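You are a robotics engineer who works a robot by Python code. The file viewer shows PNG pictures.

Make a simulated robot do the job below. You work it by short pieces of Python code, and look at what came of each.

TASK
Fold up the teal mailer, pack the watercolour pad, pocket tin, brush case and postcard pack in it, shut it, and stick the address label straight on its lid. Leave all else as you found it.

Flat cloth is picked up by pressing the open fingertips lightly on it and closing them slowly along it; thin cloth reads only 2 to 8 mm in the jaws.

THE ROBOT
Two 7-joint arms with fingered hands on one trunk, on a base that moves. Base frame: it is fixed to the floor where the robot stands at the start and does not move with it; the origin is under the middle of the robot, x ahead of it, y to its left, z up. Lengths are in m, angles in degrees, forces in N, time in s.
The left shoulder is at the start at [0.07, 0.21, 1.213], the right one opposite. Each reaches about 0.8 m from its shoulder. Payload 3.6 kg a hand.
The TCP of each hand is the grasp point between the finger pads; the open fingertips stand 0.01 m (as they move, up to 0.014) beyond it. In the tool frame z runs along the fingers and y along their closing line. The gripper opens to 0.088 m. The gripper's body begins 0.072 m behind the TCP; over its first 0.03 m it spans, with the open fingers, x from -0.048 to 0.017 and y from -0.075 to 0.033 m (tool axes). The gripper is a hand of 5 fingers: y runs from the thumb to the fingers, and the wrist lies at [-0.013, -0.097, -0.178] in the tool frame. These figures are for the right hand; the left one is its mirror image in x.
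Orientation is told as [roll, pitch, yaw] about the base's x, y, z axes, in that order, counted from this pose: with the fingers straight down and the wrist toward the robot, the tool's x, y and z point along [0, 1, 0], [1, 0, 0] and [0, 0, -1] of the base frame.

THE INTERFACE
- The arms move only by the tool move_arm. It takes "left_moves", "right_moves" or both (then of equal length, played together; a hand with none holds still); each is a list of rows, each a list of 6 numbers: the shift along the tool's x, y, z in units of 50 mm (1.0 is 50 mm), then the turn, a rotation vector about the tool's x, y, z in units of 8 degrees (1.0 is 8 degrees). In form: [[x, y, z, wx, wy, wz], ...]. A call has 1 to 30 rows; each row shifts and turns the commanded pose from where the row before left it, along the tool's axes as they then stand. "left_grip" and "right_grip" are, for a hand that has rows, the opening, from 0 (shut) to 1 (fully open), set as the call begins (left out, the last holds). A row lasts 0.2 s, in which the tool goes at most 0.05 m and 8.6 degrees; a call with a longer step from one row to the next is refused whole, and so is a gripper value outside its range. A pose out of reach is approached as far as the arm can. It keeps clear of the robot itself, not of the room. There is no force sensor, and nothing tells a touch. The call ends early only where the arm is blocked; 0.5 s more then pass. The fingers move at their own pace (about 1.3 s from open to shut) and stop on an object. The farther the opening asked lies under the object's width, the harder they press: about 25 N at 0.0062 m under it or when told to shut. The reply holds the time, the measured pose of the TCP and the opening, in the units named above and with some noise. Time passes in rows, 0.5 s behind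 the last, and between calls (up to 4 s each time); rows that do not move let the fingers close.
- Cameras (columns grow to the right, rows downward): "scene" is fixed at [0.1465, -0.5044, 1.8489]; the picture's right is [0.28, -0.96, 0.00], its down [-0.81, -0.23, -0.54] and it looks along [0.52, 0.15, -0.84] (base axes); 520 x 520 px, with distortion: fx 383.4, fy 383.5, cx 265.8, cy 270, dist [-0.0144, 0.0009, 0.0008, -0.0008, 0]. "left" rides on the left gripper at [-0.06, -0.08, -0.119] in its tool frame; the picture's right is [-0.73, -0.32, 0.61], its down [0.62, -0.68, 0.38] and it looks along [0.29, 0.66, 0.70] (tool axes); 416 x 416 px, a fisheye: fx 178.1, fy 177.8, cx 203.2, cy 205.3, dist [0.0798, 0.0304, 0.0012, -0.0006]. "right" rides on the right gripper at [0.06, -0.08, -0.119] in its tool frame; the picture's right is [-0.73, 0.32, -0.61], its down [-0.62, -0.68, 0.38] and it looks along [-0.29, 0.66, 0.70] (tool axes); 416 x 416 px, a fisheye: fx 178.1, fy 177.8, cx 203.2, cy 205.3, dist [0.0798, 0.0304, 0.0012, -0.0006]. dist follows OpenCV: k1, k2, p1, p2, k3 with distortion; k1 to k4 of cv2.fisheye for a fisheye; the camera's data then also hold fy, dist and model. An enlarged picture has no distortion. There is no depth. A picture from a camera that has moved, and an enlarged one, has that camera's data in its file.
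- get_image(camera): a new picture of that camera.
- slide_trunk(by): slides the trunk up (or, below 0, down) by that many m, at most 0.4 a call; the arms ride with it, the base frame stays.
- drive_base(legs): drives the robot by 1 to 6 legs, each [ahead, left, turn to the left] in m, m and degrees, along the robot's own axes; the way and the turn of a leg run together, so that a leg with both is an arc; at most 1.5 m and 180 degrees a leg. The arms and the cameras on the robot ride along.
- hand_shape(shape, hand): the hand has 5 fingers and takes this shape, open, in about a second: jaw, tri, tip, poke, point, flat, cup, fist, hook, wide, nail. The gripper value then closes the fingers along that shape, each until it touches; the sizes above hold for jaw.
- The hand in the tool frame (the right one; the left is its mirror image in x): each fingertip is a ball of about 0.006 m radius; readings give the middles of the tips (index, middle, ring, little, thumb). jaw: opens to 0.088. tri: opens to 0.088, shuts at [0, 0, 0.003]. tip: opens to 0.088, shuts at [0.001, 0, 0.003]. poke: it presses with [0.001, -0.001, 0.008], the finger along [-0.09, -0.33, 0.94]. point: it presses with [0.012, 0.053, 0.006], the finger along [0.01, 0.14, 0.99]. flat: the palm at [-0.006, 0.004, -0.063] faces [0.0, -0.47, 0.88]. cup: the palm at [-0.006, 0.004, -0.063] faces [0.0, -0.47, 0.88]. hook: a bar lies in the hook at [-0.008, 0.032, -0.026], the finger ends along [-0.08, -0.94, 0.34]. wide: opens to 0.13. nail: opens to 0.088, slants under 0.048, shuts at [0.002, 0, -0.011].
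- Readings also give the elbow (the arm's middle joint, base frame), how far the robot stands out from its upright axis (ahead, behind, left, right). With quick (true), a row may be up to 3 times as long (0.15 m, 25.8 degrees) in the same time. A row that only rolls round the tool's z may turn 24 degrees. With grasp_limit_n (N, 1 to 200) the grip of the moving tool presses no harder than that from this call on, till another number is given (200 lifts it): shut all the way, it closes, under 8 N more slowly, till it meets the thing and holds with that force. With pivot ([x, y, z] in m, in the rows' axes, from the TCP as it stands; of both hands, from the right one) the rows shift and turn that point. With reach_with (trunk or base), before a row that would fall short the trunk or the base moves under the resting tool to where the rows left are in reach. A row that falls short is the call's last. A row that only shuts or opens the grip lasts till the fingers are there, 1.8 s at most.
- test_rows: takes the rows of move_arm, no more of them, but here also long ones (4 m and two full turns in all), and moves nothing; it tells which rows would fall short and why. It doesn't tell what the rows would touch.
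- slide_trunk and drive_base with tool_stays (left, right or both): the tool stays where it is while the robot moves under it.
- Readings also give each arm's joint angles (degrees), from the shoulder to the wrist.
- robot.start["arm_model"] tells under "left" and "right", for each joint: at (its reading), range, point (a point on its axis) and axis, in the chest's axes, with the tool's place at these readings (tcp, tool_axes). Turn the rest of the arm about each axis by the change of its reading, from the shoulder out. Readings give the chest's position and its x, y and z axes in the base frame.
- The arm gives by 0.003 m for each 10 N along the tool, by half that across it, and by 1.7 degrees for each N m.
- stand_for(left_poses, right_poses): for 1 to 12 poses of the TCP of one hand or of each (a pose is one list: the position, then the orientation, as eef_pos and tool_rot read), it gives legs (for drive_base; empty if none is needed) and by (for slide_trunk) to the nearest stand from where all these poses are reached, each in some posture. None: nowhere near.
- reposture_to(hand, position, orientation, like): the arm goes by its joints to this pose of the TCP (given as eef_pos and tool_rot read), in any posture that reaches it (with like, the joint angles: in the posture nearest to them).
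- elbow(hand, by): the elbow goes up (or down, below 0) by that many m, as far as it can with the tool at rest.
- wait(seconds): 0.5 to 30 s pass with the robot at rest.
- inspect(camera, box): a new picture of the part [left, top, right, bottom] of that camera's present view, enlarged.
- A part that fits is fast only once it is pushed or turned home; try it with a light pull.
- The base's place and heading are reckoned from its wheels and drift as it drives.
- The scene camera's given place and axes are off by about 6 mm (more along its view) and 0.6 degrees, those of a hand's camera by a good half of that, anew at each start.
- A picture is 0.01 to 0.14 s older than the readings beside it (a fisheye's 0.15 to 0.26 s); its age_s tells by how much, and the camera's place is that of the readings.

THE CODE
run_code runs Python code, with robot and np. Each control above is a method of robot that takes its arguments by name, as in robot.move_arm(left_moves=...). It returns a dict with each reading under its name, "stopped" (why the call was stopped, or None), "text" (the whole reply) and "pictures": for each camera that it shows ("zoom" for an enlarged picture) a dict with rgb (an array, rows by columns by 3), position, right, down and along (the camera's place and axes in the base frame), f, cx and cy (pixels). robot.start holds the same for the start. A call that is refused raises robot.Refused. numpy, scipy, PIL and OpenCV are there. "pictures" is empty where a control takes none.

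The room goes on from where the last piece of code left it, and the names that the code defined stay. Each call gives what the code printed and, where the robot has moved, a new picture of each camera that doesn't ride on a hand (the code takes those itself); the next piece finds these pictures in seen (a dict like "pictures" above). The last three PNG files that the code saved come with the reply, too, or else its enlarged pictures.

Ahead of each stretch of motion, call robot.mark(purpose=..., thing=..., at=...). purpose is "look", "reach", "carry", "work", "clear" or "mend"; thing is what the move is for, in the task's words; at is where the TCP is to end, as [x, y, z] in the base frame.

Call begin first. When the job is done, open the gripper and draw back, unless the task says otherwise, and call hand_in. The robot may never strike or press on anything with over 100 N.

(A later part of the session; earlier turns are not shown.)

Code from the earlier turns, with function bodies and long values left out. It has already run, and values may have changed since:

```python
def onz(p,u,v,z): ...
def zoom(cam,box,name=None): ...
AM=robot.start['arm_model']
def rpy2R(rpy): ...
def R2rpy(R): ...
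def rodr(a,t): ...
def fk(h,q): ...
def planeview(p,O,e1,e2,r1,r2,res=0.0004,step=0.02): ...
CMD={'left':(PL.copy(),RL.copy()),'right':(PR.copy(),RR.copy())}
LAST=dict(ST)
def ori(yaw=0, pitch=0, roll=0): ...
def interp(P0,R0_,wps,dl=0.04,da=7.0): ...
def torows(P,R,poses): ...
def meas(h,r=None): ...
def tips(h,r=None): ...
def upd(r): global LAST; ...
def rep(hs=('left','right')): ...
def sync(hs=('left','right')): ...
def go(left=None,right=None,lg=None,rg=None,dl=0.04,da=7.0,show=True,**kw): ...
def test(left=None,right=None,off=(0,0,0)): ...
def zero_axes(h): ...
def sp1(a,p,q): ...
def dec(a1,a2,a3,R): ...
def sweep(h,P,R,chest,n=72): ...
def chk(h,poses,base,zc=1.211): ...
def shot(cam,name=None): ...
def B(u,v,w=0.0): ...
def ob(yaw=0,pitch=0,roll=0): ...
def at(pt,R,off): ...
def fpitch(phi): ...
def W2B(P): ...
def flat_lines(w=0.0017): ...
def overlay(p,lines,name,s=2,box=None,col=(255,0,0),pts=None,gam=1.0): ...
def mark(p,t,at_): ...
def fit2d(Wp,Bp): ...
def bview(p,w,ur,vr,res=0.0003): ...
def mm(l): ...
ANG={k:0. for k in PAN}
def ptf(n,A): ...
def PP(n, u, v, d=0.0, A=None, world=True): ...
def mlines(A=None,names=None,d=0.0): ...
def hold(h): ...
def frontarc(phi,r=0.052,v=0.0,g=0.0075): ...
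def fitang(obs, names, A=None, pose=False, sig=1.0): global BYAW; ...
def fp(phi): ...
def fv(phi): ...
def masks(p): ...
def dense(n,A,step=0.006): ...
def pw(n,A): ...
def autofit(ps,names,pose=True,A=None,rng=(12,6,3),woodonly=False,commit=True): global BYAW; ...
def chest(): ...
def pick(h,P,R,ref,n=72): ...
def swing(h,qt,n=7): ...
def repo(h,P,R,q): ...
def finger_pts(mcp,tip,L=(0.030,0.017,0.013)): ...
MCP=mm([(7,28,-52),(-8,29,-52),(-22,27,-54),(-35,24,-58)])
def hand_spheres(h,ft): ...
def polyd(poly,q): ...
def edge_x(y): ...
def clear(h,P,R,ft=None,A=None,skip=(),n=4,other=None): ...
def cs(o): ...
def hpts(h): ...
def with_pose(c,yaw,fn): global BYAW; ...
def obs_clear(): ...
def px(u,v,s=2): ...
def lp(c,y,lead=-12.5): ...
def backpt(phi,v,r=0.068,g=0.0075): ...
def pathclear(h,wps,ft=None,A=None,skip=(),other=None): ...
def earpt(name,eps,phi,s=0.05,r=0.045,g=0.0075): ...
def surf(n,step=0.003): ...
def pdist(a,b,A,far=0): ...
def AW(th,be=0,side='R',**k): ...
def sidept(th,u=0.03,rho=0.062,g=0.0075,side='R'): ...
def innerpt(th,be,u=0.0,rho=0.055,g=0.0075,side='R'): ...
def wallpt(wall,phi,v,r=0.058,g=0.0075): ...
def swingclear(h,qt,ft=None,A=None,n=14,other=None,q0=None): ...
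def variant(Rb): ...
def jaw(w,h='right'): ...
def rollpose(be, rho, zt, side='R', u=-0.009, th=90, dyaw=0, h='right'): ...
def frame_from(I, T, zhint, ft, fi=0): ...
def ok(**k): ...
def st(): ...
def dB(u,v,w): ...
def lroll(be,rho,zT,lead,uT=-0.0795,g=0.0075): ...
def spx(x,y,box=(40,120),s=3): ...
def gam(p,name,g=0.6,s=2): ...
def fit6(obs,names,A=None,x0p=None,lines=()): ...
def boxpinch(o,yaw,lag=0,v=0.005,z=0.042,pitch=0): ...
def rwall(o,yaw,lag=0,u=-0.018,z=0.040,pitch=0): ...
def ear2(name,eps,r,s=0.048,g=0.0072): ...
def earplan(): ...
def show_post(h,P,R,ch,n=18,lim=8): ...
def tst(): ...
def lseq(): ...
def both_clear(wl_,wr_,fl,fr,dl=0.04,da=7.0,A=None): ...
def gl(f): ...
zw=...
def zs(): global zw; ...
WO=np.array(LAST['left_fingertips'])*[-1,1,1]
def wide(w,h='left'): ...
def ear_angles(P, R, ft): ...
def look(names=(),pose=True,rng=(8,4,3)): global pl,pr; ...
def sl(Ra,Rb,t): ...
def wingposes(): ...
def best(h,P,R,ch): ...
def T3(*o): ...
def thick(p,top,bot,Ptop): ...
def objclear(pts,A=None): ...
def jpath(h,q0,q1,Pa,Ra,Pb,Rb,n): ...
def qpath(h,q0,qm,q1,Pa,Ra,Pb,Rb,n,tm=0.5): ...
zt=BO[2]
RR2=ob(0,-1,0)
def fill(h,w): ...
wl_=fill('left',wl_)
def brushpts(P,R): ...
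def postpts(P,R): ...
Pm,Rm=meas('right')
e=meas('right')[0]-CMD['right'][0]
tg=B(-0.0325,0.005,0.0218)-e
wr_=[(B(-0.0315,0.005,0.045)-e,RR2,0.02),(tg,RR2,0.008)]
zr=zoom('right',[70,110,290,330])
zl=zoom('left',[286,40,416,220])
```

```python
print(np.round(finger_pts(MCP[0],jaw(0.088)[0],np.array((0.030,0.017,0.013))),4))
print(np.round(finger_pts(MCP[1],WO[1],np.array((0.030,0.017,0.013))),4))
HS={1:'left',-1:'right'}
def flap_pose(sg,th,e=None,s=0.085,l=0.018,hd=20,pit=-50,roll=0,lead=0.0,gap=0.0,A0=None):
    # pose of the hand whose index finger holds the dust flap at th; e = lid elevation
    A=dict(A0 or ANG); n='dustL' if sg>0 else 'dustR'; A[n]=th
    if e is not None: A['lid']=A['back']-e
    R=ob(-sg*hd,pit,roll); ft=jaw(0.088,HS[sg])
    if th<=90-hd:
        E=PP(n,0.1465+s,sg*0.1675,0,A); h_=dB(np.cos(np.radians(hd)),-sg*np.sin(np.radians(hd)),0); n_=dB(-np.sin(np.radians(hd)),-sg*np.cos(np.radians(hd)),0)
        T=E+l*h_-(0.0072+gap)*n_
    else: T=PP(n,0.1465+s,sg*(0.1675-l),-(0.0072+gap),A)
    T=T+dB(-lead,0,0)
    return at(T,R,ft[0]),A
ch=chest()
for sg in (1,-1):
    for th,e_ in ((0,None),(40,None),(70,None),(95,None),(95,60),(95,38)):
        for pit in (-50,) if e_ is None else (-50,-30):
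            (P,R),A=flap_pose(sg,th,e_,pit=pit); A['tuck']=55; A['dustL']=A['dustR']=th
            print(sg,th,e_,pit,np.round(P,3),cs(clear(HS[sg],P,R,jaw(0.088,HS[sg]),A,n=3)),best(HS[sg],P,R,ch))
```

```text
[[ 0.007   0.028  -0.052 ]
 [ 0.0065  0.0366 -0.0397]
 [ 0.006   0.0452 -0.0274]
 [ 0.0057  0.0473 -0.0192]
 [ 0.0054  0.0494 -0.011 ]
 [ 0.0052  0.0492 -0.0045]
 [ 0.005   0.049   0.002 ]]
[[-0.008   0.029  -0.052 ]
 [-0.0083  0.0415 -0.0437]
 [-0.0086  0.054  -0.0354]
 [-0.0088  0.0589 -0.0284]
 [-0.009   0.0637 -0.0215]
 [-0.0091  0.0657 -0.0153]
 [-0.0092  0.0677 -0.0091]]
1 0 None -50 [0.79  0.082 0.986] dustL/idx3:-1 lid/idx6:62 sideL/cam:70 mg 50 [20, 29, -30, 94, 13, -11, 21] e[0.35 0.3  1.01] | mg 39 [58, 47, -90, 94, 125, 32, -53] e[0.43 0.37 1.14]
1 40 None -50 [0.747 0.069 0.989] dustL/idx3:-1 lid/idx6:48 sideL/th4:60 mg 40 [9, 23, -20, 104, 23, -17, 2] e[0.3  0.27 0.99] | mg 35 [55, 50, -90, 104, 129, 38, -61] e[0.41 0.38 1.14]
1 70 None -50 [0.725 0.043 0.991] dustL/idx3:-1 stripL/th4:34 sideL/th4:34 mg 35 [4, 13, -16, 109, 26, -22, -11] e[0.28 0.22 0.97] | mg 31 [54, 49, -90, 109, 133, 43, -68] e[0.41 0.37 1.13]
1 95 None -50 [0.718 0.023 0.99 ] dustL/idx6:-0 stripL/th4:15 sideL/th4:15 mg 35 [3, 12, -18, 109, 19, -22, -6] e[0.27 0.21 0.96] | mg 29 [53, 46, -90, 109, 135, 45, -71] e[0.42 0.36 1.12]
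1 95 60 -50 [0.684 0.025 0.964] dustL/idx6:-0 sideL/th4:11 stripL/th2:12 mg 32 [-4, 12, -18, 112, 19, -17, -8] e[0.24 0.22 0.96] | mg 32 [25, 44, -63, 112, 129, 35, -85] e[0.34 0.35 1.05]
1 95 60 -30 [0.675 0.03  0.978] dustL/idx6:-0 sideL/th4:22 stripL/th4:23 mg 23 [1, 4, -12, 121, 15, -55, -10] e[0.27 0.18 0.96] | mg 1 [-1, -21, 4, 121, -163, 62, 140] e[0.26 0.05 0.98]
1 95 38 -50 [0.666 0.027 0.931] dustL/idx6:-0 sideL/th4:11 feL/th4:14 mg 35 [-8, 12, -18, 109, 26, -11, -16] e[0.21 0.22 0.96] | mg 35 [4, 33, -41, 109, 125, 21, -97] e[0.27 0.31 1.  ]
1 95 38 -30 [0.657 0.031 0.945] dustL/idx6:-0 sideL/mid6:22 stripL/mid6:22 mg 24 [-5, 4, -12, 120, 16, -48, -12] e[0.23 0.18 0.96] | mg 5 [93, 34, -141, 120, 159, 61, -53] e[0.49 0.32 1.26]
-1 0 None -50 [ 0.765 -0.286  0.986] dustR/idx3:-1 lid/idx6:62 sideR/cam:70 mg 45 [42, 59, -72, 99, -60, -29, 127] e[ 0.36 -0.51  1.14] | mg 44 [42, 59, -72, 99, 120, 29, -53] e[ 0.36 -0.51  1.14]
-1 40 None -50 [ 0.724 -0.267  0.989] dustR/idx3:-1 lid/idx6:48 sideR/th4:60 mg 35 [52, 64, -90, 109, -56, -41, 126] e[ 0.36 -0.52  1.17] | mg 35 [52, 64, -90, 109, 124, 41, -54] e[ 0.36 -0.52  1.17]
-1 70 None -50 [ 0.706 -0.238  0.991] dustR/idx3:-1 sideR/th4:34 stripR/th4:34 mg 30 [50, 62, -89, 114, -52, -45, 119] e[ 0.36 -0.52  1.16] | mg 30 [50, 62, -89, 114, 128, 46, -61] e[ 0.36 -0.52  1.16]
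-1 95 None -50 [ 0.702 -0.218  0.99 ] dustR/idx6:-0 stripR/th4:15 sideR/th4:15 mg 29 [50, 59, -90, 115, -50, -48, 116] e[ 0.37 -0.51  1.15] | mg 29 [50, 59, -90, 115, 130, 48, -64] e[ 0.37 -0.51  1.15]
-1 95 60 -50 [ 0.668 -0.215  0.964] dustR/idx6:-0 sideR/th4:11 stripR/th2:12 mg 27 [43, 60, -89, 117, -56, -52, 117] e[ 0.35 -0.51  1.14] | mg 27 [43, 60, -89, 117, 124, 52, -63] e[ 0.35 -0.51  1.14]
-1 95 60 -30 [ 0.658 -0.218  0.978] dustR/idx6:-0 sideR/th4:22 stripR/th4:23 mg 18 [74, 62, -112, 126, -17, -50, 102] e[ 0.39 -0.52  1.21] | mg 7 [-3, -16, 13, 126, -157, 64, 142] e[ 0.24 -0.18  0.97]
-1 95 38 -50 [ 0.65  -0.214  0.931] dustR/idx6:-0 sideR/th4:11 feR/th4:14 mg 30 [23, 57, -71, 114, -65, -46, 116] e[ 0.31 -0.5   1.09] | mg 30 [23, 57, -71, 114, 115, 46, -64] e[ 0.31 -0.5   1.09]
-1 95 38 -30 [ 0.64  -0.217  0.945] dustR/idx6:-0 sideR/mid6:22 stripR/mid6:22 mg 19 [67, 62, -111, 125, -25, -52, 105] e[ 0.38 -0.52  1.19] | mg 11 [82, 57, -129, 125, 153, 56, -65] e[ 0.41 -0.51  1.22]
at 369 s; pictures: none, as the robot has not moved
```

```python
print(AM['left']['range']); print(AM['right']['range'])
def tuck_pose(th,v=0.02,pit=None,back=0.0,gap=0.0,A0=None):
    A=dict(A0 or ANG); A['tuck']=th
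    pit=np.interp(th,[0,30,105],[-25,-40,-66]) if pit is None else pit
    R=ob(0,pit,0); E=PP('tuck',0.3535,v,0,A)
    a=np.array([0,0.742,0.67]); nn=np.array([0,-0.67,0.742])   # finger direction and its inner normal
    c=np.array([0.009,0.0677,-0.0091])-a*(0.025+back)+nn*(0.0065+gap)
    return at(E,R,c),A
for th in (0,30,60,90,105):
    (P,R),A=tuck_pose(th); print(th,np.round(P,3),cs(clear('left',P,R,wide(0.128),A,n=4)),best('left',P,R,ch))
for th in (0,105):
    (P,R),A=tuck_pose(th); show_post('left',P,R,ch,n=24,lim=5)
for th,e_ in ((0,None),(95,None),(95,38)):
    (P,R),A=flap_pose(1,th,e_); show_post('left',P,R,ch,n=24,lim=5)
show_post('left',B(0.01,0,0.033),ob(0,0,0),ch,n=24,lim=5)
```

```text
[[-66.0, 170.0], [-23.0, 147.0], [-147.0, 147.0], [2.0, 144.0], [-164.0, 164.0], [-81.0, 81.0], [-172.0, 172.0]]
[[-66.0, 170.0], [-23.0, 147.0], [-147.0, 147.0], [2.0, 144.0], [-164.0, 164.0], [-81.0, 81.0], [-172.0, 172.0]]
0 [ 0.767 -0.09   1.105] tuck/ring3:7 lid/mid6:67 dustL/lit6:97 dustR/idx6:129 mg 18 [112, 7, -123, 97, 39, -63, 112] e[0.52 0.18 1.36] | mg 18 [112, 7, -123, 97, -141, 63, -68] e[0.52 0.18 1.36]
30 [ 0.743 -0.088  1.092] tuck/ring3:7 lid/mid6:60 dustL/lit6:94 dustR/idx6:125 mg 14 [27, -5, -40, 106, -31, -67, 37] e[0.39 0.12 1.  ] | mg 14 [27, -5, -40, 106, 149, 67, -143] e[0.39 0.12 1.  ]
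60 [ 0.724 -0.087  1.066] tuck/ring3:7 lid/mid6:51 dustL/ring6:87 front/th4:89 mg 22 [23, 3, -48, 107, -45, -59, 54] e[0.37 0.16 0.99] | mg 22 [23, 3, -48, 107, 134, 59, -126] e[0.37 0.16 0.99]
90 [ 0.721 -0.087  1.032] tuck/ring3:7 lid/mid6:43 front/th4:59 dustL/ring6:80 mg 27 [22, 8, -55, 99, -66, -54, 77] e[0.36 0.18 0.99] | mg 27 [22, 8, -55, 99, 114, 54, -103] e[0.36 0.18 0.99]
105 [ 0.726 -0.087  1.014] tuck/mid6:5 lid/mid6:40 front/flange:45 feR/cam:70 mg 30 [20, 7, -55, 92, -79, -51, 90] e[0.35 0.17 0.98] | mg 30 [20, 7, -55, 92, 101, 51, -90] e[0.35 0.17 0.98]
[ 0.767 -0.09   1.105] [  0. -25.  -4.]
     mg 9 [  98.   14. -107.   97.   32.  -72.   98.] [0.53 0.21 1.3 ]
     mg 9 [  98.   14. -107.   97. -148.   72.  -82.] [0.53 0.21 1.3 ]
     mg 16 [ 109.    9. -119.   97.   37.  -65.  108.] [0.53 0.19 1.35]
     mg 16 [ 109.    9. -119.   97. -143.   65.  -72.] [0.53 0.19 1.35]
     mg 16 [ 118.    3. -131.   97.   42.  -58.  118.] [0.51 0.16 1.39]
     mg 16 [ 118.    3. -131.   97. -138.   58.  -62.] [0.51 0.16 1.39]
     mg 6 [ 125.   -5. -141.   97.   46.  -50.  129.] [0.49 0.12 1.42]
     mg 6 [ 125.   -5. -141.   97. -134.   50.  -51.] [0.49 0.12 1.42]
[ 0.726 -0.087  1.014] [  0. -66.  -4.]
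     mg 12 [   4.  -11.  -30.   92. -105.  -25.   91.] [0.27 0.09 0.97]
     mg 12 [  4. -11. -30.  92.  75.  25. -89.] [0.27 0.09 0.97]
     mg 20 [ 10.  -3. -40.  92. -92. -36.  88.] [0.3  0.13 0.97]
     mg 20 [ 10.  -3. -40.  92.  88.  36. -92.] [0.3  0.13 0.97]
     mg 28 [ 17.   5. -51.  92. -82. -47.  89.] [0.34 0.16 0.98]
     mg 28 [ 17.   5. -51.  92.  98.  47. -91.] [0.34 0.16 0.98]
     mg 23 [ 26.  11. -63.  92. -74. -58.  92.] [0.38 0.19 1.  ]
     mg 23 [ 26.  11. -63.  92. 106.  58. -88.] [0.38 0.19 1.  ]
     mg 12 [ 36.  14. -76.  92. -66. -69.  96.] [0.42 0.21 1.02]
     mg 12 [ 36.  14. -76.  92. 114.  69. -84.] [0.42 0.21 1.02]
[0.79  0.082 0.986] [ -0. -50. -24.]
     mg 14 [ 14.  -9.  12.  94.  54. -40. -62.] [0.33 0.12 0.98]
     mg 14 [  14.   -9.   12.   94. -126.   40.  118.] [0.33 0.12 0.98]
     mg 24 [ 13.   1.   1.  94.  55. -31. -51.] [0.33 0.17 0.97]
     mg 24 [  13.    1.    1.   94. -125.   31.  129.] [0.33 0.17 0.97]
     mg 35 [ 13.  12. -10.  94.  52. -22. -36.] [0.33 0.22 0.98]
     mg 28 [  13.   12.  -10.   94. -128.   22.  144.] [0.33 0.22 0.98]
     mg 45 [ 16.  22. -21.  94.  37. -14. -10.] [0.34 0.27 1.  ]
     mg 50 [ 22.  32. -34.  94.  -3. -11.  41.] [0.35 0.31 1.02]
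     mg 50 [ 31.  40. -50.  94. -40. -15.  89.] [0.37 0.34 1.06]
     mg 24 [ 31.  40. -50.  94. 140.  15. -91.] [0.37 0.34 1.06]
     mg 50 [ 43.  45. -69.  94. -52. -23. 112.] [0.4  0.36 1.1 ]
     mg 36 [ 43.  45. -69.  94. 128.  23. -68.] [0.4  0.36 1.1 ]
     mg 45 [ 58.  47. -90.  94. -55. -32. 127.] [0.43 0.37 1.14]
     mg 39 [ 58.  47. -90.  94. 125.  32. -53.] [0.43 0.37 1.14]
     mg 35 [  73.   45. -112.   94.  -54.  -42.  137.] [0.45 0.36 1.19]
     mg 35 [  73.   45. -112.   94.  126.   42.  -43.] [0.45 0.36 1.19]
     mg 16 [  86.   39. -131.   94.  -50.  -50.  147.] [0.48 0.34 1.23]
     mg 16 [  86.   39. -131.   94.  130.   50.  -33.] [0.48 0.34 1.23]
[0.718 0.023 0.99 ] [ -0. -50. -24.]
     mg 7 [ -0. -16.   4. 109.  44. -38. -57.] [0.26 0.08 0.97]
     mg 7 [  -0.  -16.    4.  109. -136.   38.  123.] [0.26 0.08 0.97]
     mg 19 [ -0.  -4.  -5. 109.  38. -30. -40.] [0.26 0.14 0.96]
     mg 19 [  -0.   -4.   -5.  109. -142.   30.  140.] [0.26 0.14 0.96]
     mg 31 [  2.   8. -15. 109.  25. -23. -16.] [0.27 0.19 0.96]
     mg 8 [   2.    8.  -15.  109. -155.   23.  164.] [0.27 0.19 0.96]
     mg 35 [  6.  19. -25. 109.   3. -20.  17.] [0.29 0.25 0.97]
     mg 35 [ 13.  29. -36. 109. -21. -22.  52.] [0.31 0.3  1.  ]
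     mg 5 [  13.   29.  -36.  109.  159.   22. -128.] [0.31 0.3  1.  ]
     mg 35 [ 23.  38. -51. 109. -36. -28.  77.] [0.35 0.33 1.04]
     mg 20 [  23.   38.  -51.  109.  144.   28. -103.] [0.35 0.33 1.04]
     mg 35 [ 36.  44. -69. 109. -43. -37.  95.] [0.38 0.35 1.08]
     mg 27 [ 36.  44. -69. 109. 137.  37. -85.] [0.38 0.35 1.08]
     mg 35 [ 53.  46. -90. 109. -45. -45. 109.] [0.42 0.36 1.12]
     mg 29 [ 53.  46. -90. 109. 135.  45. -71.] [0.42 0.36 1.12]
     mg 27 [  70.   44. -111.  109.  -45.  -54.  121.] [0.45 0.35 1.17]
     mg 27 [  70.   44. -111.  109.  135.   54.  -59.] [0.45 0.35 1.17]
     mg 18 [  83.   38. -129.  109.  -42.  -63.  131.] [0.48 0.33 1.22]
     mg 18 [  83.   38. -129.  109.  138.   63.  -49.] [0.48 0.33 1.22]
[0.666 0.027 0.931] [ -0. -50. -24.]
     mg 8 [-12. -15.   4. 109.  61. -34. -74.] [0.2  0.08 0.97]
     mg 8 [ -12.  -15.    4.  109. -119.   34.  106.] [0.2  0.08 0.97]
     mg 20 [-11.  -3.  -5. 109.  57. -23. -60.] [0.2  0.14 0.96]
     mg 20 [ -11.   -3.   -5.  109. -123.   23.  120.] [0.2  0.14 0.96]
     mg 31 [ -9.   8. -15. 109.  39. -13. -33.] [0.21 0.2  0.96]
     mg 23 [  -9.    8.  -15.  109. -141.   13.  147.] [0.21 0.2  0.96]
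     mg 35 [ -5.  20. -25. 109. -15. -10.  30.] [0.23 0.25 0.97]
     mg 35 [  1.  30. -37. 109. -51. -17.  75.] [0.26 0.3  0.99]
     mg 35 [   1.   30.  -37.  109.  129.   17. -105.] [0.26 0.3  0.99]
     mg 35 [ 11.  39. -51. 109. -60. -28.  94.] [0.3  0.33 1.02]
     mg 35 [ 11.  39. -51. 109. 120.  28. -86.] [0.3  0.33 1.02]
     mg 35 [ 25.  45. -70. 109. -61. -39. 105.] [0.34 0.36 1.05]
     mg 35 [ 25.  45. -70. 109. 119.  39. -75.] [0.34 0.36 1.05]
     mg 32 [ 42.  47. -91. 109. -59. -49. 114.] [0.39 0.36 1.09]
     mg 32 [ 42.  47. -91. 109. 121.  49. -66.] [0.39 0.36 1.09]
     mg 21 [  59.   44. -112.  109.  -55.  -60.  123.] [0.43 0.36 1.13]
     mg 21 [  59.   44. -112.  109.  125.   60.  -57.] [0.43 0.36 1.13]
     mg 11 [  72.   38. -130.  109.  -51.  -70.  131.] [0.47 0.33 1.17]
     mg 11 [  72.   38. -130.  109.  129.   70.  -49.] [0.47 0.33 1.17]
[ 0.712 -0.097  0.895] [ 0.  0. -4.]
     mg 6 [ 23. -17. -25.  81. -20. -75.  24.] [0.37 0.06 1.01]
     mg 5 [ 50.   8. -71.  81.  16. -76.  64.] [0.47 0.18 1.07]
     mg 9 [ 59.  10. -84.  81.  25. -72.  74.] [0.5  0.19 1.11]
     mg 9 [  59.   10.  -84.   81. -155.   72. -106.] [0.5  0.19 1.11]
     mg 14 [ 69.  10. -98.  81.  33. -67.  83.] [0.52 0.18 1.15]
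     mg 14 [  69.   10.  -98.   81. -147.   67.  -97.] [0.52 0.18 1.15]
     mg 19 [  78.    7. -111.   81.   40.  -62.   92.] [0.53 0.17 1.19]
     mg 19 [  78.    7. -111.   81. -140.   62.  -88.] [0.53 0.17 1.19]
     mg 24 [  87.    3. -123.   81.   47.  -55.  100.] [0.54 0.15 1.23]
     mg 24 [  87.    3. -123.   81. -133.   55.  -80.] [0.54 0.15 1.23]
     mg 12 [  94.   -3. -135.   81.   53.  -47.  108.] [0.54 0.13 1.27]
     mg 12 [  94.   -3. -135.   81. -127.   47.  -72.] [0.54 0.13 1.27]
at 369 s; pictures: none, as the robot has not moved
```

```python
def tuck_pose(th,v=0.055,pit=None,back=0.0,gap=0.0,yaw=-15,A0=None):
    A=dict(A0 or ANG); A['tuck']=th
    pit=np.interp(th,[0,30,105],[-25,-40,-64]) if pit is None else pit
    R=ob(0,pit,0); 
    a=np.array([0,0.742,0.67]); nn=np.array([0,-0.67,0.742])   # finger direction and its inner normal
    R=R@rodr(nn,np.radians(-yaw))
    E=PP('tuck',0.3535,v,0,A)
    c=np.array([0.009,0.0677,-0.0091])-a*(0.025+back)+nn*(0.0+gap)
    return at(E,R,c),A
for yaw in (0,-15,-25):
  for th in (0,30,60,105):
    (P,R),A=tuck_pose(th,yaw=yaw); s=[x for x in sweep('left',P,R,ch,36) if x[1][5]<0 and x[0]>8]
    print(yaw,th,np.round(P,3),np.round(R2rpy(R)),cs(clear('left',P,R,wide(0.128),A,n=3)),[(int(x[1][0]),int(x[0])) for x in s])
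(Pr0,Rr0),_=flap_pose(-1,0,gap=0.02)
wr_=fill('right',[(B(-0.030,0.005,0.105),None,0.03),(B(-0.03,-0.07,0.125),ob(4,-10,0)),(B(0.0,-0.18,0.125),ob(14,-36,0)),(Pr0,Rr0,0.03)])
print(ok(right=wr_),pathclear('right',wr_[1:],jaw(0.088)))
RL2=ob(0,-1,0)
wl_=[(np.array([0.715,0.08,0.985]),RL2,0.03),(B(0.003,0.06,0.118),RL2),(B(0.008,0.002,0.095),RL2,0.03),(B(0.0095,0.0,0.033),RL2,0.02)]
print(ok(left=wl_),pathclear('left',wl_),[objclear(postpts(P,R)) for P,R in interp(*CMD['left'],wl_)])
w2=wl_+[(B(-0.01,0.01,0.11),RL2),(B(-0.01,0.04,0.22),ob(-8,-15,0)),tuck_pose(0,gap=0.02)[0]]+[tuck_pose(t)[0] for t in (0,15,30,45,60,75,90,105)]
print(test(left=w2))
```

```text
0 0 [ 0.767 -0.055  1.099] [  0. -25.  -4.] tuck/ring3:1 lid/mid6:60 dustL/ring6:75 [(92, 8), (100, 11), (107, 16), (113, 19), (119, 12)]
0 30 [ 0.745 -0.054  1.086] [  0. -40.  -4.] tuck/ring3:1 lid/mid6:54 dustL/ring6:69 [(17, 9), (21, 16), (25, 15), (31, 11), (36, 8)]
0 60 [ 0.727 -0.052  1.06 ] [  0. -50.  -4.] tuck/ring3:1 lid/mid6:45 dustL/ring6:61 [(7, 11), (11, 18), (16, 25), (21, 23), (27, 17), (34, 12)]
0 105 [ 0.729 -0.052  1.008] [ -0. -64.  -4.] tuck/mid6:-2 lid/mid6:36 front/flange:44 [(1, 12), (4, 19), (8, 25), (13, 30), (19, 31), (25, 24), (32, 17), (40, 10)]
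-15 0 [ 0.766 -0.05   1.1  ] [ -5. -25. -16.] tuck/idx3:1 lid/mid6:60 dustL/ring6:78 [(42, 9), (47, 11), (53, 13), (61, 16), (69, 19), (77, 22), (86, 25), (95, 29), (103, 31), (110, 21), (117, 13)]
-15 30 [ 0.744 -0.048  1.086] [ -1. -40. -18.] tuck/idx3:1 lid/mid6:54 dustL/ring6:72 [(15, 8), (18, 16), (21, 23), (25, 24), (30, 23), (36, 23), (43, 22), (50, 21), (59, 21), (69, 20), (79, 19), (88, 19), (97, 19), (104, 18), (111, 11)]
-15 60 [ 0.725 -0.047  1.06 ] [  3. -49. -21.] tuck/idx3:1 lid/mid6:46 dustL/ring6:63 [(5, 10), (8, 17), (11, 25), (15, 30), (20, 30), (26, 30), (33, 30), (42, 26), (51, 23), (61, 19), (70, 15), (80, 12), (88, 9)]
-15 105 [ 0.728 -0.047  1.007] [ 12. -63. -29.] tuck/mid6:-3 stripL/th4:34 innerL/th4:34 [(0, 10), (1, 18), (4, 25), (8, 31), (13, 37), (18, 42), (25, 42), (32, 35), (40, 28), (49, 21), (58, 14), (66, 8)]
-25 0 [ 0.766 -0.046  1.1  ] [ -8. -26. -24.] tuck/idx3:1 lid/mid6:60 dustL/palm:79 [(35, 10), (38, 13), (42, 16), (47, 20), (53, 24), (61, 28), (69, 32), (78, 37), (87, 41), (96, 38), (105, 28), (112, 18), (118, 9)]
-25 30 [ 0.744 -0.044  1.086] [ -1. -40. -28.] tuck/idx3:1 lid/mid6:54 dustL/lit6:74 [(17, 11), (19, 19), (22, 27), (26, 29), (30, 31), (36, 32), (43, 32), (51, 32), (60, 32), (70, 32), (80, 32), (90, 32), (99, 25), (106, 15)]
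-25 60 [ 0.725 -0.043  1.06 ] [  5. -49. -32.] tuck/idx3:1 lid/ring6:45 dustL/lit6:65 [(7, 13), (10, 21), (12, 28), (16, 30), (21, 30), (27, 30), (34, 30), (42, 30), (52, 30), (62, 30), (72, 30), (82, 26), (91, 22), (98, 14)]
-25 105 [ 0.728 -0.043  1.007] [ 19. -61. -44.] tuck/mid6:-3 stripL/th4:22 innerL/th4:22 [(1, 13), (3, 21), (6, 28), (9, 34), (13, 41), (19, 43), (25, 43), (33, 43), (41, 40), (51, 33), (60, 26), (68, 19), (76, 13)]
True front/th3:-8 at 3/31
TEST left : left hand would fall short: row 3, 4 (row 3: the arm would meet the other arm; short by 0.018 m and 0.0 degrees; the last pose is in reach with the trunk moved by -0.05 m; with reach_with the robot looks for a place from which the rows are in reach)
left fingertips at the last pose, as now bent (base frame): [[0.755, -0.102, 0.893], [0.756, -0.088, 0.894], [0.757, -0.074, 0.897], [0.754, -0.061, 0
False back/mid4:12 at 22/23 ['dustL 44', 'dustL 37', 'dustL 38', 'sideL 34', 'innerL 31', 'stripL 30', 'sideL 28', 'stripL 22', 'stripL 28', 'lid 33', 'back 32', 'back 30', 'back 28', 'base 18']
left hand would fall short: row 3, 4, 5, 6, 13, 14, 15 (row 3: the arm would meet the other arm; short by 0.018 m and 0.0 degrees; the last pose is in reach with the trunk moved by 0.05 m; with reach_with the robot looks for a place from which the rows are in reach)
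left fingertips at the last pose, as now bent (base frame): [[0.749, -0.059, 1.044], [0.752, -0.045, 1.045], [0.754, -0.031, 1.048], [0.746, -0.015, 1.052], [0.715, -0.035, 0.968]]
at 369 s; pictures: scene
```

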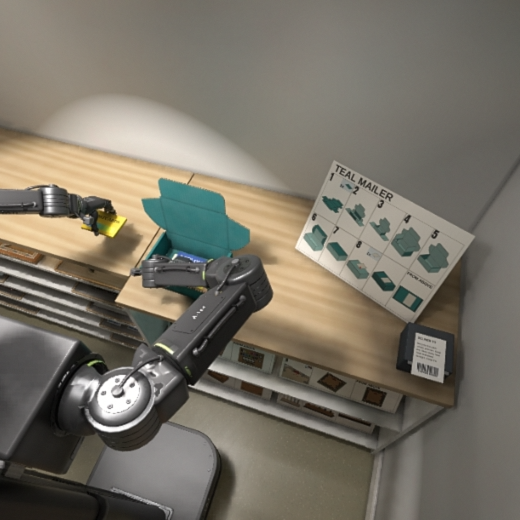

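```python
mark('clear','brush case',B(-0.030,0.005,0.105))
go(right=[(CMD['right'][0]+dB(0.0005,0,-0.0015),None)]+[(CMD['right'][0]+dB(0.0005,0,-0.0015),None)],rg=0.038/0.088,show=False); print(LAST['right_width']); st()
go(right=[(CMD['right'][0]+dB(0.003,0,0.02),None,0.01),(B(-0.026,0.003,0.105),None,0.035)],show=False)
wr_=fill('right',[(B(-0.025,-0.07,0.13),ob(4,-10,0)),(B(0.0,-0.18,0.13),ob(14,-36,0)),(Pr0,Rr0,0.03)])
wl_=[(np.array([0.73,0.13,0.98]),RL2,0.015),(np.array([0.715,0.06,0.985]),RL2,0.025),(B(0.003,0.05,0.116),RL2,0.035),(B(0.007,0.0,0.095),RL2,0.025)]
both_clear(wl_,wr_,LAST['left_fingertips'],jaw(0.088))
t=test(left=wl_,right=wr_+[wr_[-1]]); print(t[:300])
```

```text
0.0345
left [[64.4, 266.9, 111.1], [64.3, 281.2, 112.7], [63.6, 294.6, 115.4], [60.3, 308.8, 128.0], [-21.7, 271.7, 110.7]]
right [[-6.7, 8.7, 21.9], [-7.6, -4.7, 21.5], [-5.8, -18.3, 23.8], [-9.4, -30.9, 34.9], [-57.1, 3.9, 20.5]]
0 L dustL/idx3:77  R front/th4:30 lid/mid6:49
1 L dustL/idx3:65  R front/th4:39 stripR/th4:48
2 L dustL/idx3:54  R stripR/th4:31 innerR/th4:31
3 L dustL/idx4:36  R sideR/th4:31 stripR/th4:31
4 L dustL/idx4:27  R dustR/ring6:35 sideR/th4:48
5 L dustL/mid4:27  R dustR/mid6:34 lid/idx6:71
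6 L dustL/mid4:26  R dustR/idx6:14 lid/idx6:66
7 L dustL/mid4:26  R dustR/idx6:5 lid/idx6:70
8 L lid/mid4:26  R dustR/idx3:19 table/th4:79
9 L lid/mid4:25  R dustR/idx3:19 table/th4:79
10 L lid/mid4:23  R dustR/idx3:19 table/th4:79
11 L lid/mid4:21  R dustR/idx3:19 table/th4:79
12 L lid/mid4:19  R dustR/idx3:19 table/th4:79
every row is in reach
left fingertips at the last pose, as now bent (base frame): [[0.752, -0.102, 0.955], [0.753, -0.088, 0.956], [0.754, -0.074, 0.959], [0.752, -0.061, 0.971], [0.667, -0.091, 0.954]]
right fingertips at the last pose, as now bent (base frame): [[0.785, -0.295, 1.006], [0.789, -0.
at 372 s; pictures: scene
```

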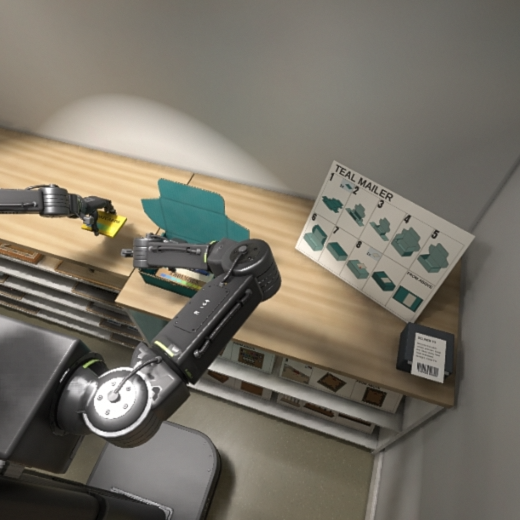

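```python
wr_=fill('right',[(B(-0.025,-0.07,0.13),ob(4,-10,0)),(B(-0.005,-0.205,0.13),ob(14,-36,0)),(Pr0,Rr0,0.03)])
print(pathclear('right',wr_,jaw(0.088)))
mark('carry','postcard pack',B(0.0095,0,0.033))
go(left=wl_,right=wr_,rg=1.0)
look(None); zl=zoom('left',[120,90,340,310]); overlay(zl,mlines(ANG),'o2.png',2,gam=0.7)
```

```text
dustR/idx6:13 at 25/28
left pos [ 0.7113 -0.0952  0.9568] rpy [-0.2, -1.0, -3.8] err mm [1.9 2.  0.3] deg [-0.2  0.   0.1] w 0.074 q [87.0, 11.0, -111.2, 90.0, 45.3, -64.6, 93.9]
right pos [ 0.7683 -0.3039  0.9898] rpy [0.7, -50.1, 16.0] err mm [-2.3  0.8  4.1] deg [0.5 0.  0.4] w 0.0817 q [73.7, 59.5, -114.1, 97.5, -61.2, -42.3, 145.6]
t 375.6 stopped None chest [0.163, -0.0538, 1.2703] base [0.1589, -0.0532, -0.1]
at 378 s; pictures: scene, o.png, o3.png, o2.png
```

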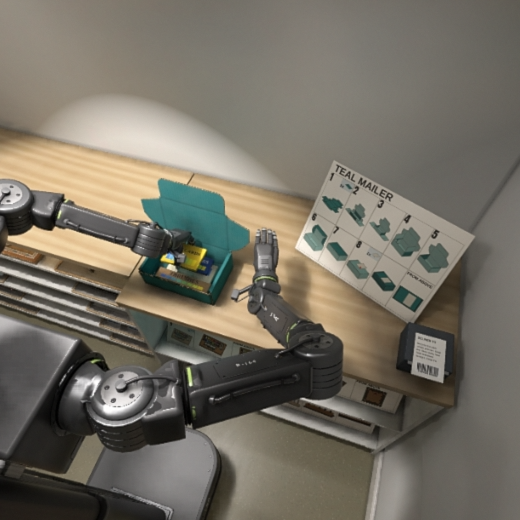

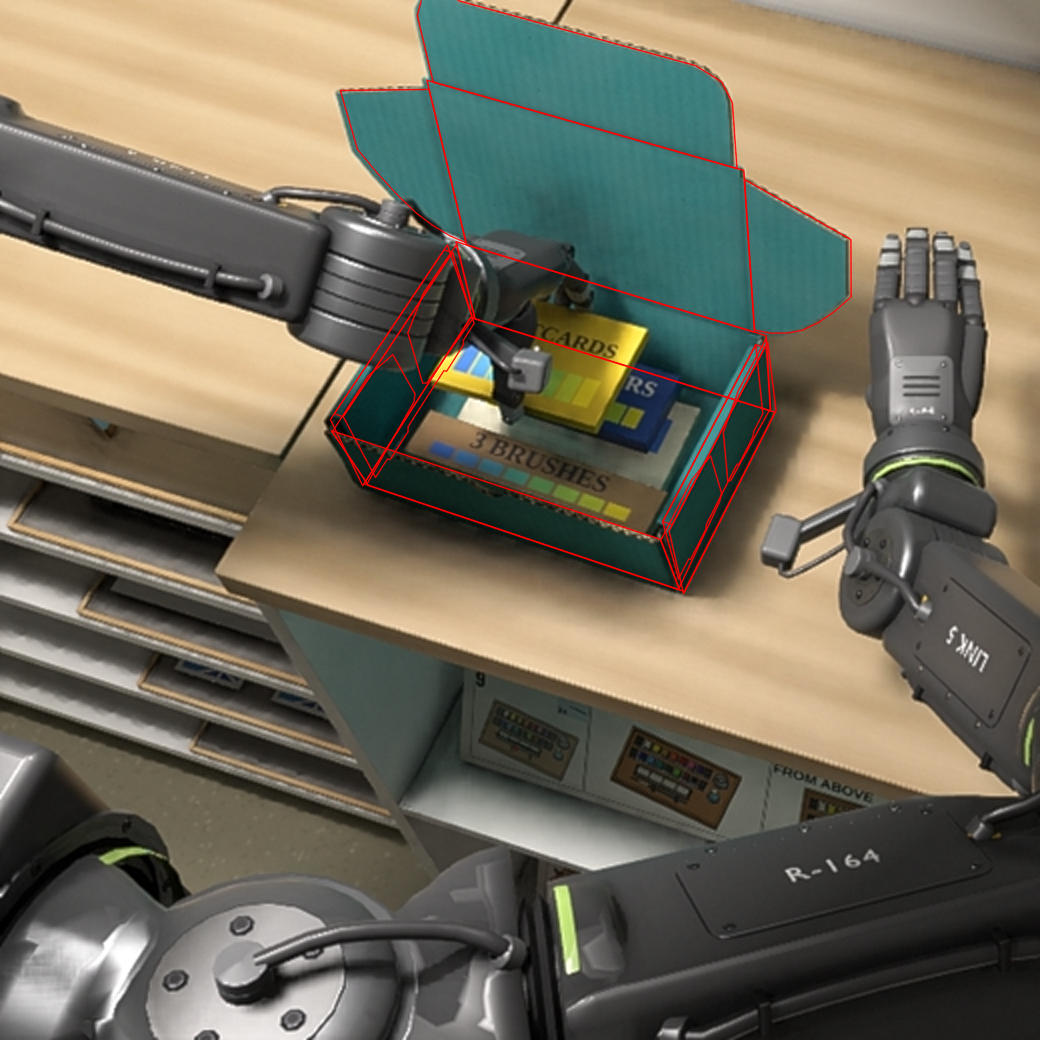

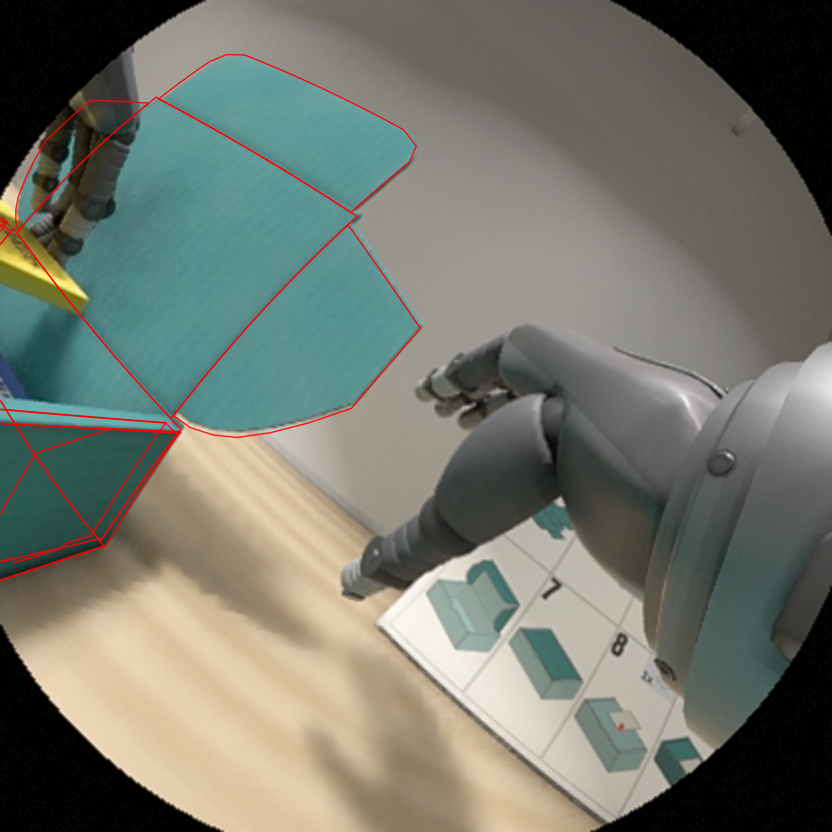

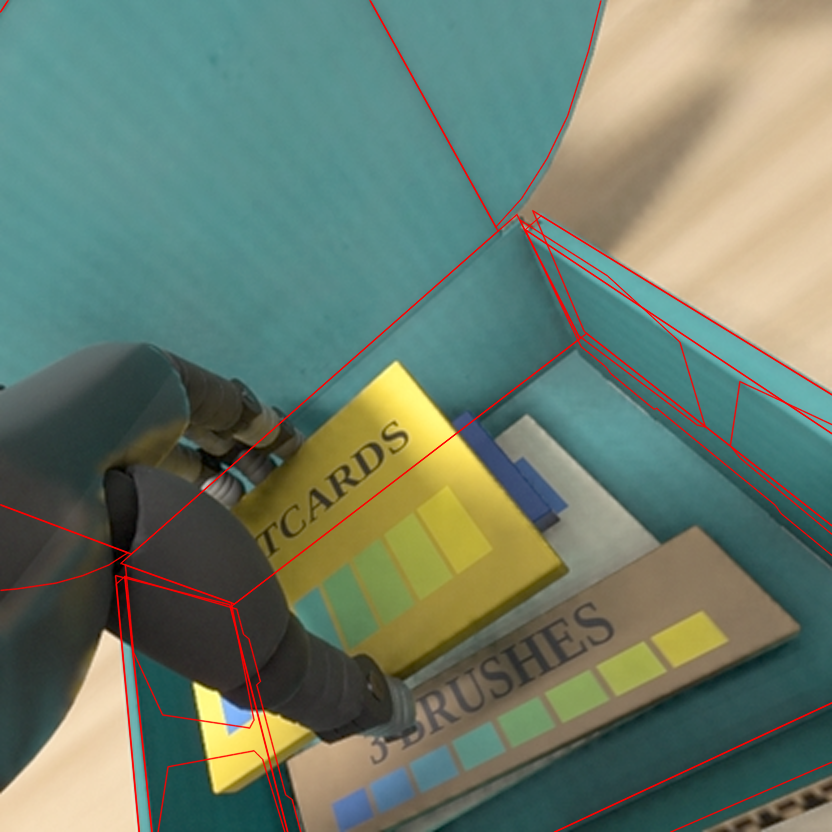

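```python
print(np.round(W2B(np.array([onz(zl,*px(*q),zt+0.024) for q in ((697,527),(800,628),(290,765),(468,412),(557,515))])),4))
Pm,Rm=meas('left'); print(np.round(W2B(np.array([onz(zl,*px(*q),Pm[2]-0.0011) for q in ((396,362),(567,567),(216,793))])),4), W2B(Pm))
e=meas('left')[0]-CMD['left'][0]
wl_=[(B(0.008,0.0,0.05)-e,RL2,0.025),(B(0.008,0.0,0.0332)-e,RL2,0.007)]
if ok(left=wl_):
    go(left=wl_); st()
    zl=zoom('left',[120,90,340,310]); gam(zl,'a.png',0.7)
```

```text
[[-0.0231 -0.0834  0.024 ]
 [-0.0559 -0.0828  0.024 ]
 [-0.0205  0.085   0.024 ]
 [ 0.0608 -0.0538  0.024 ]
 [ 0.0033 -0.0546  0.024 ]]
[[ 0.0435 -0.0479  0.0942]
 [-0.0347 -0.0502  0.0942]
 [-0.0358  0.0589  0.0942]] [0.0087 0.0022 0.0953]
left pos [ 0.7105 -0.0966  0.8973] rpy [-0.2, -0.8, -4.0] err mm [1.9 2.8 2.9] deg [-0.2  0.2 -0.1] w 0.0741 q [80.7, 8.3, -114.5, 83.6, 39.6, -60.4, 96.5]
t 382.0 stopped None chest [0.1623, -0.0552, 1.2681] base [0.1589, -0.0532, -0.1]
left [[49.5, -4.4, 32.0], [50.5, 9.7, 34.0], [50.2, 24.1, 36.3], [46.5, 37.4, 49.1], [-35.8, 0.6, 32.9]]
right [[109.9, -185.9, 163.3], [115.7, -198.7, 163.8], [117.7, -213.4, 166.5], [109.5, -229.7, 174.0], [49.8, -212.5, 89.3]]
at 383 s; pictures: scene, a.png
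```

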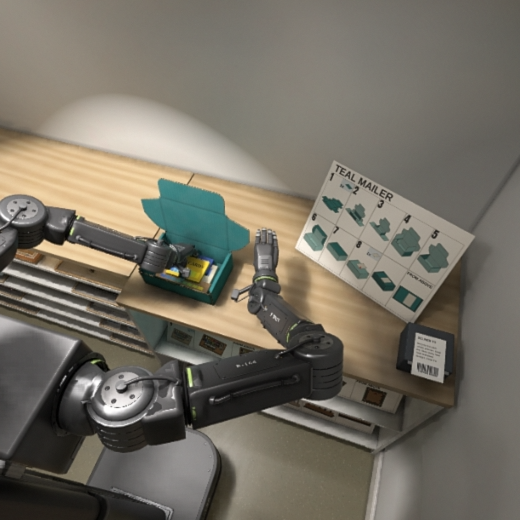

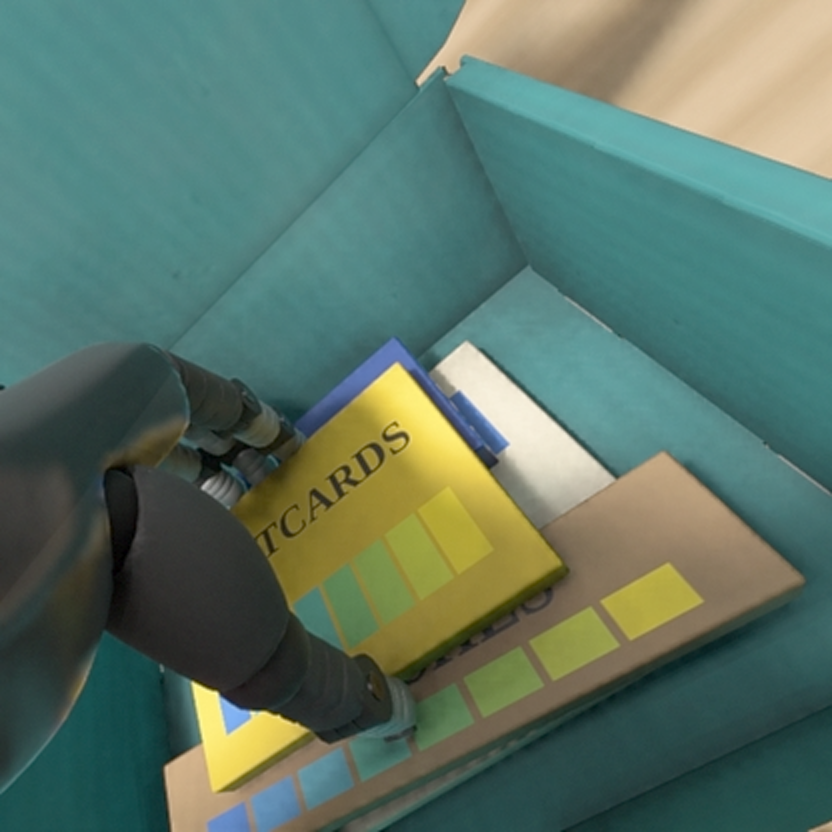

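```python
go(left=[(CMD['left'][0]+[0,0,-0.003],None)],show=False); print(W2B(meas('left')[0]))
mark('clear','postcard pack',B(-0.005,0.01,0.11))
go(left=hold('left')*2,lg=0.090/0.13,show=False); st()
wl_=fill('left',[(CMD['left'][0]+dB(-0.002,0,0.018),None,0.009),(B(-0.006,0.008,0.105),ob(-2,-3,0),0.035)])
go(left=wl_)
pl=shot('left'); gam(pl,'a.png',0.7); zs(); autofit([zw],['back','dustL','dustR','tuck'],pose=True,commit=True); overlay(zw,mlines(ANG),'o.png',2)
```

```text
[0.0078 0.0007 0.0353]
left [[57.5, -4.2, 32.5], [61.4, 9.6, 32.3], [58.6, 24.2, 33.8], [55.7, 37.5, 51.4], [-44.5, 1.0, 31.0]]
right [[109.8, -185.9, 163.3], [115.6, -198.7, 163.8], [117.6, -213.4, 166.5], [109.4, -229.7, 174.0], [49.7, -212.5, 89.3]]
left pos [ 0.7004 -0.0835  0.9665] rpy [0.0, -2.7, -5.9] err mm [3.4 4.9 0. ] deg [ 0.   0.3 -0. ] w 0.0887 q [89.2, 14.2, -112.1, 96.6, 43.0, -65.3, 95.5]
t 388.7 stopped None chest [0.1629, -0.0549, 1.2674] base [0.1589, -0.0532, -0.1]
{'back': 84.8, 'dustL': 0.2, 'dustR': 2.2, 'tuck': 0.0} [ 0.7004 -0.0949  0.8615] -3.83 n 279 med 0.23
at 389 s; pictures: scene, a.png, o.png
```

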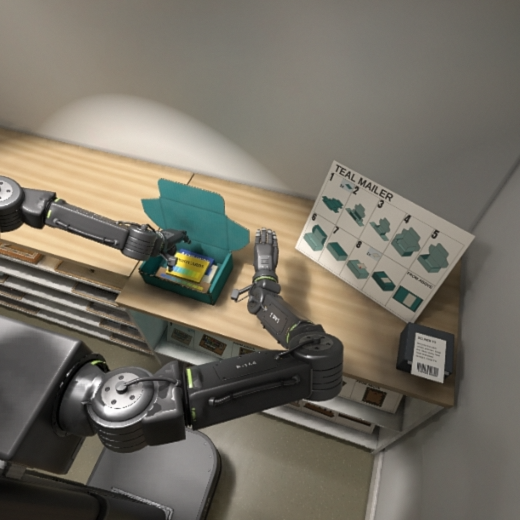

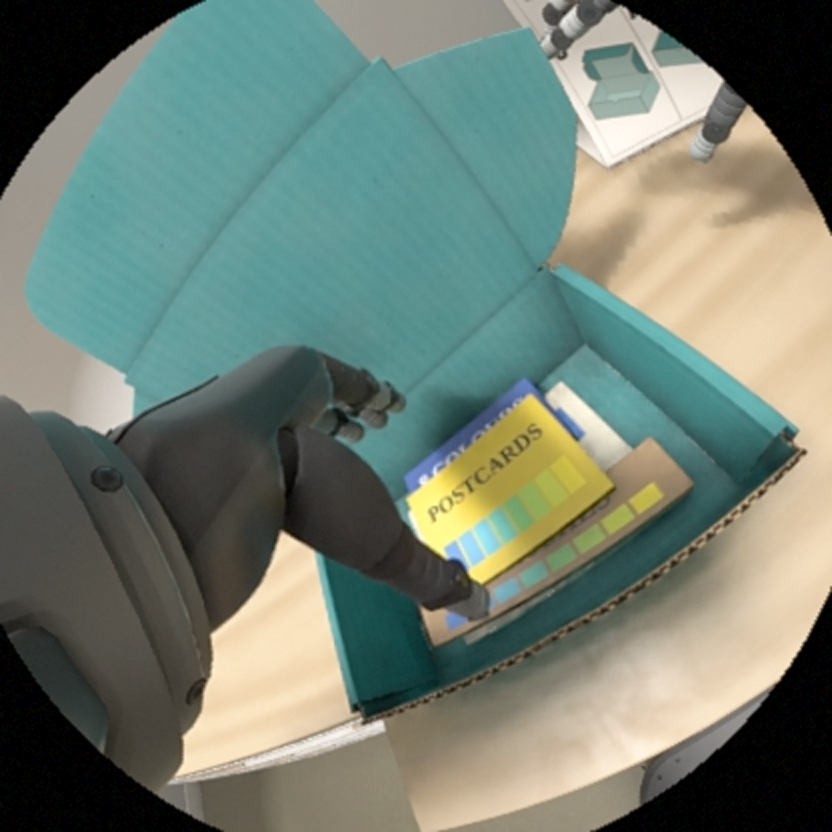

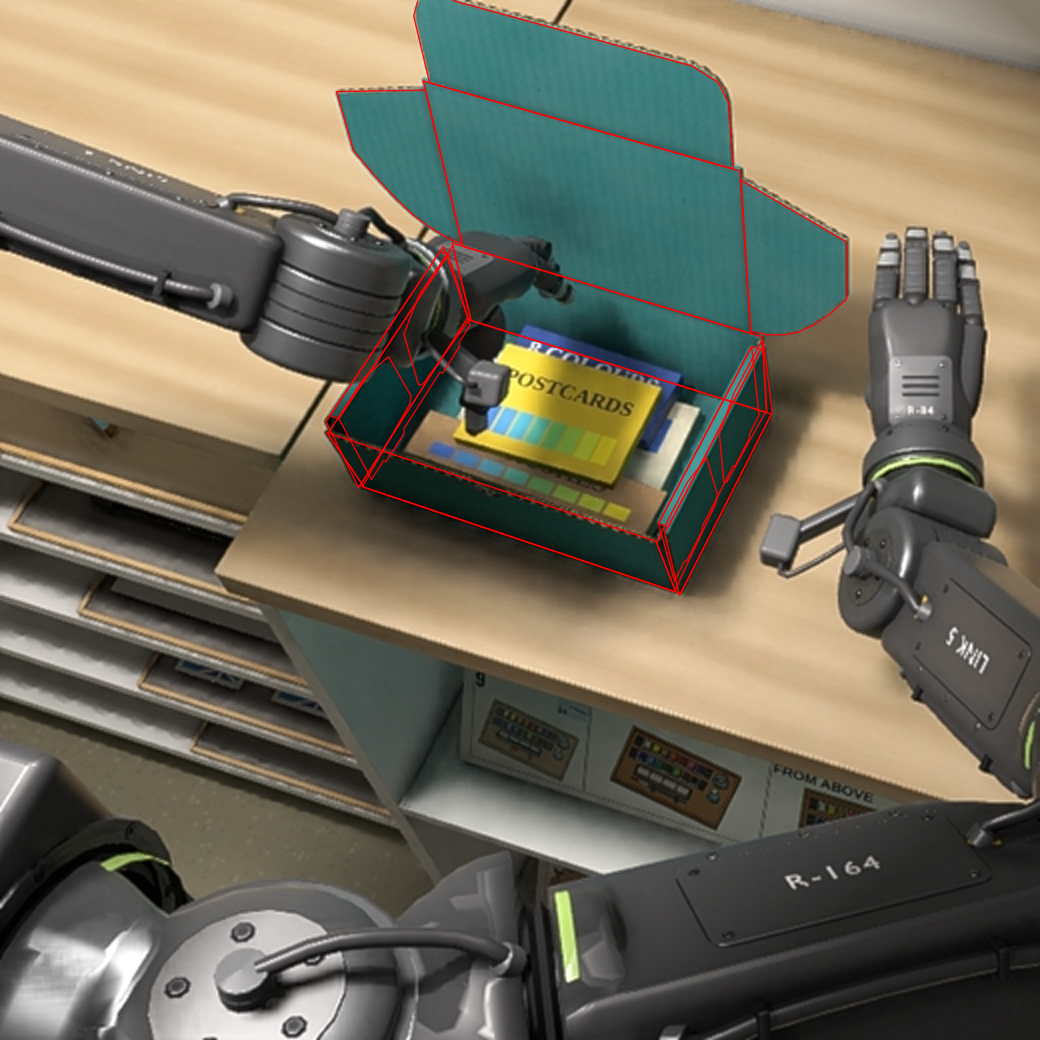

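```python
def tuck_pose(th,v=0.055,pit=None,back=0.0,gap=0.0,yaw=-20,lead=0.0,A0=None):
    A=dict(A0 or ANG); A['tuck']=th
    pit=np.interp(th,[0,30,105],[-20,-39,-64]) if pit is None else pit
    a=np.array([0,0.742,0.67]); nn=np.array([0,-0.67,0.742])
    R=ob(0,pit,0)@rodr(nn,np.radians(-yaw))
    E=PP('tuck',0.3535,v,0,A)+dB(-lead,0,0)
    c=np.array([0.009,0.0677,-0.0091])-a*(0.025+back)+nn*gap
    return at(E,R,c),A
def off(w,e): return [(np.array(x[0])-e,)+tuple(x[1:]) for x in w]
e=meas('left')[0]-CMD['left'][0]; el=e.copy()
p0=tuck_pose(0,gap=0.008)[0]
w1=[(B(-0.022,0.025,0.18),ob(-8,-10,0)),(B(-0.005,0.045,0.255),sl(ob(-8,-10,0),p0[1],0.7)),(p0[0]+dB(-0.012,0,0.012),p0[1],0.03),(p0[0],p0[1],0.012)]
w2=[tuck_pose(t,lead=l)[0] for t,l in ((5,0.005),(15,0.006),(25,0.005),(35,0.004),(45,0.003),(55,0.002),(65,0),(75,0),(85,0),(95,0),(104,0))]
print(pathclear('left',w1,wide(0.128)),ok(left=off(w1+w2,e)))
if ok(left=off(w1+w2,e)):
    mark('reach','mailer tuck flap',p0[0])
    go(left=off(w1,e),lg=1.0); st(); print(LAST['left_fingertips'])
    look(None)
```

```text
tuck/ring6:5 at 16/20 True
left pos [ 0.7624 -0.0478  1.1115] rpy [-7.8, -20.8, -19.7] err mm [1.2 3.  1.1] deg [ 0.2  0.2 -0. ] w 0.1295 q [99.9, 32.1, -106.9, 103.7, 38.0, -43.4, 83.4]
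t 390.8 stopped None chest [0.163, -0.0544, 1.2671] base [0.1589, -0.0532, -0.1]
left [[116.5, 31.7, 286.7], [122.1, 44.5, 284.2], [126.4, 56.4, 286.0], [120.7, 78.4, 298.9], [-8.9, 72.0, 236.9]]
right [[112.0, -187.5, 163.3], [117.9, -200.3, 163.8], [119.8, -215.0, 166.5], [111.6, -231.4, 174.0], [51.9, -214.1, 89.3]]
[[-0.0046, 0.07, -0.0122], [0.0096, 0.0708, -0.0111], [0.0219, 0.0723, -0.0141], [0.0391, 0.0661, -0.0328], [-0.0002, -0.0708, -0.013]]
at 391 s; pictures: scene, o.png, o2.png, o3.png
```

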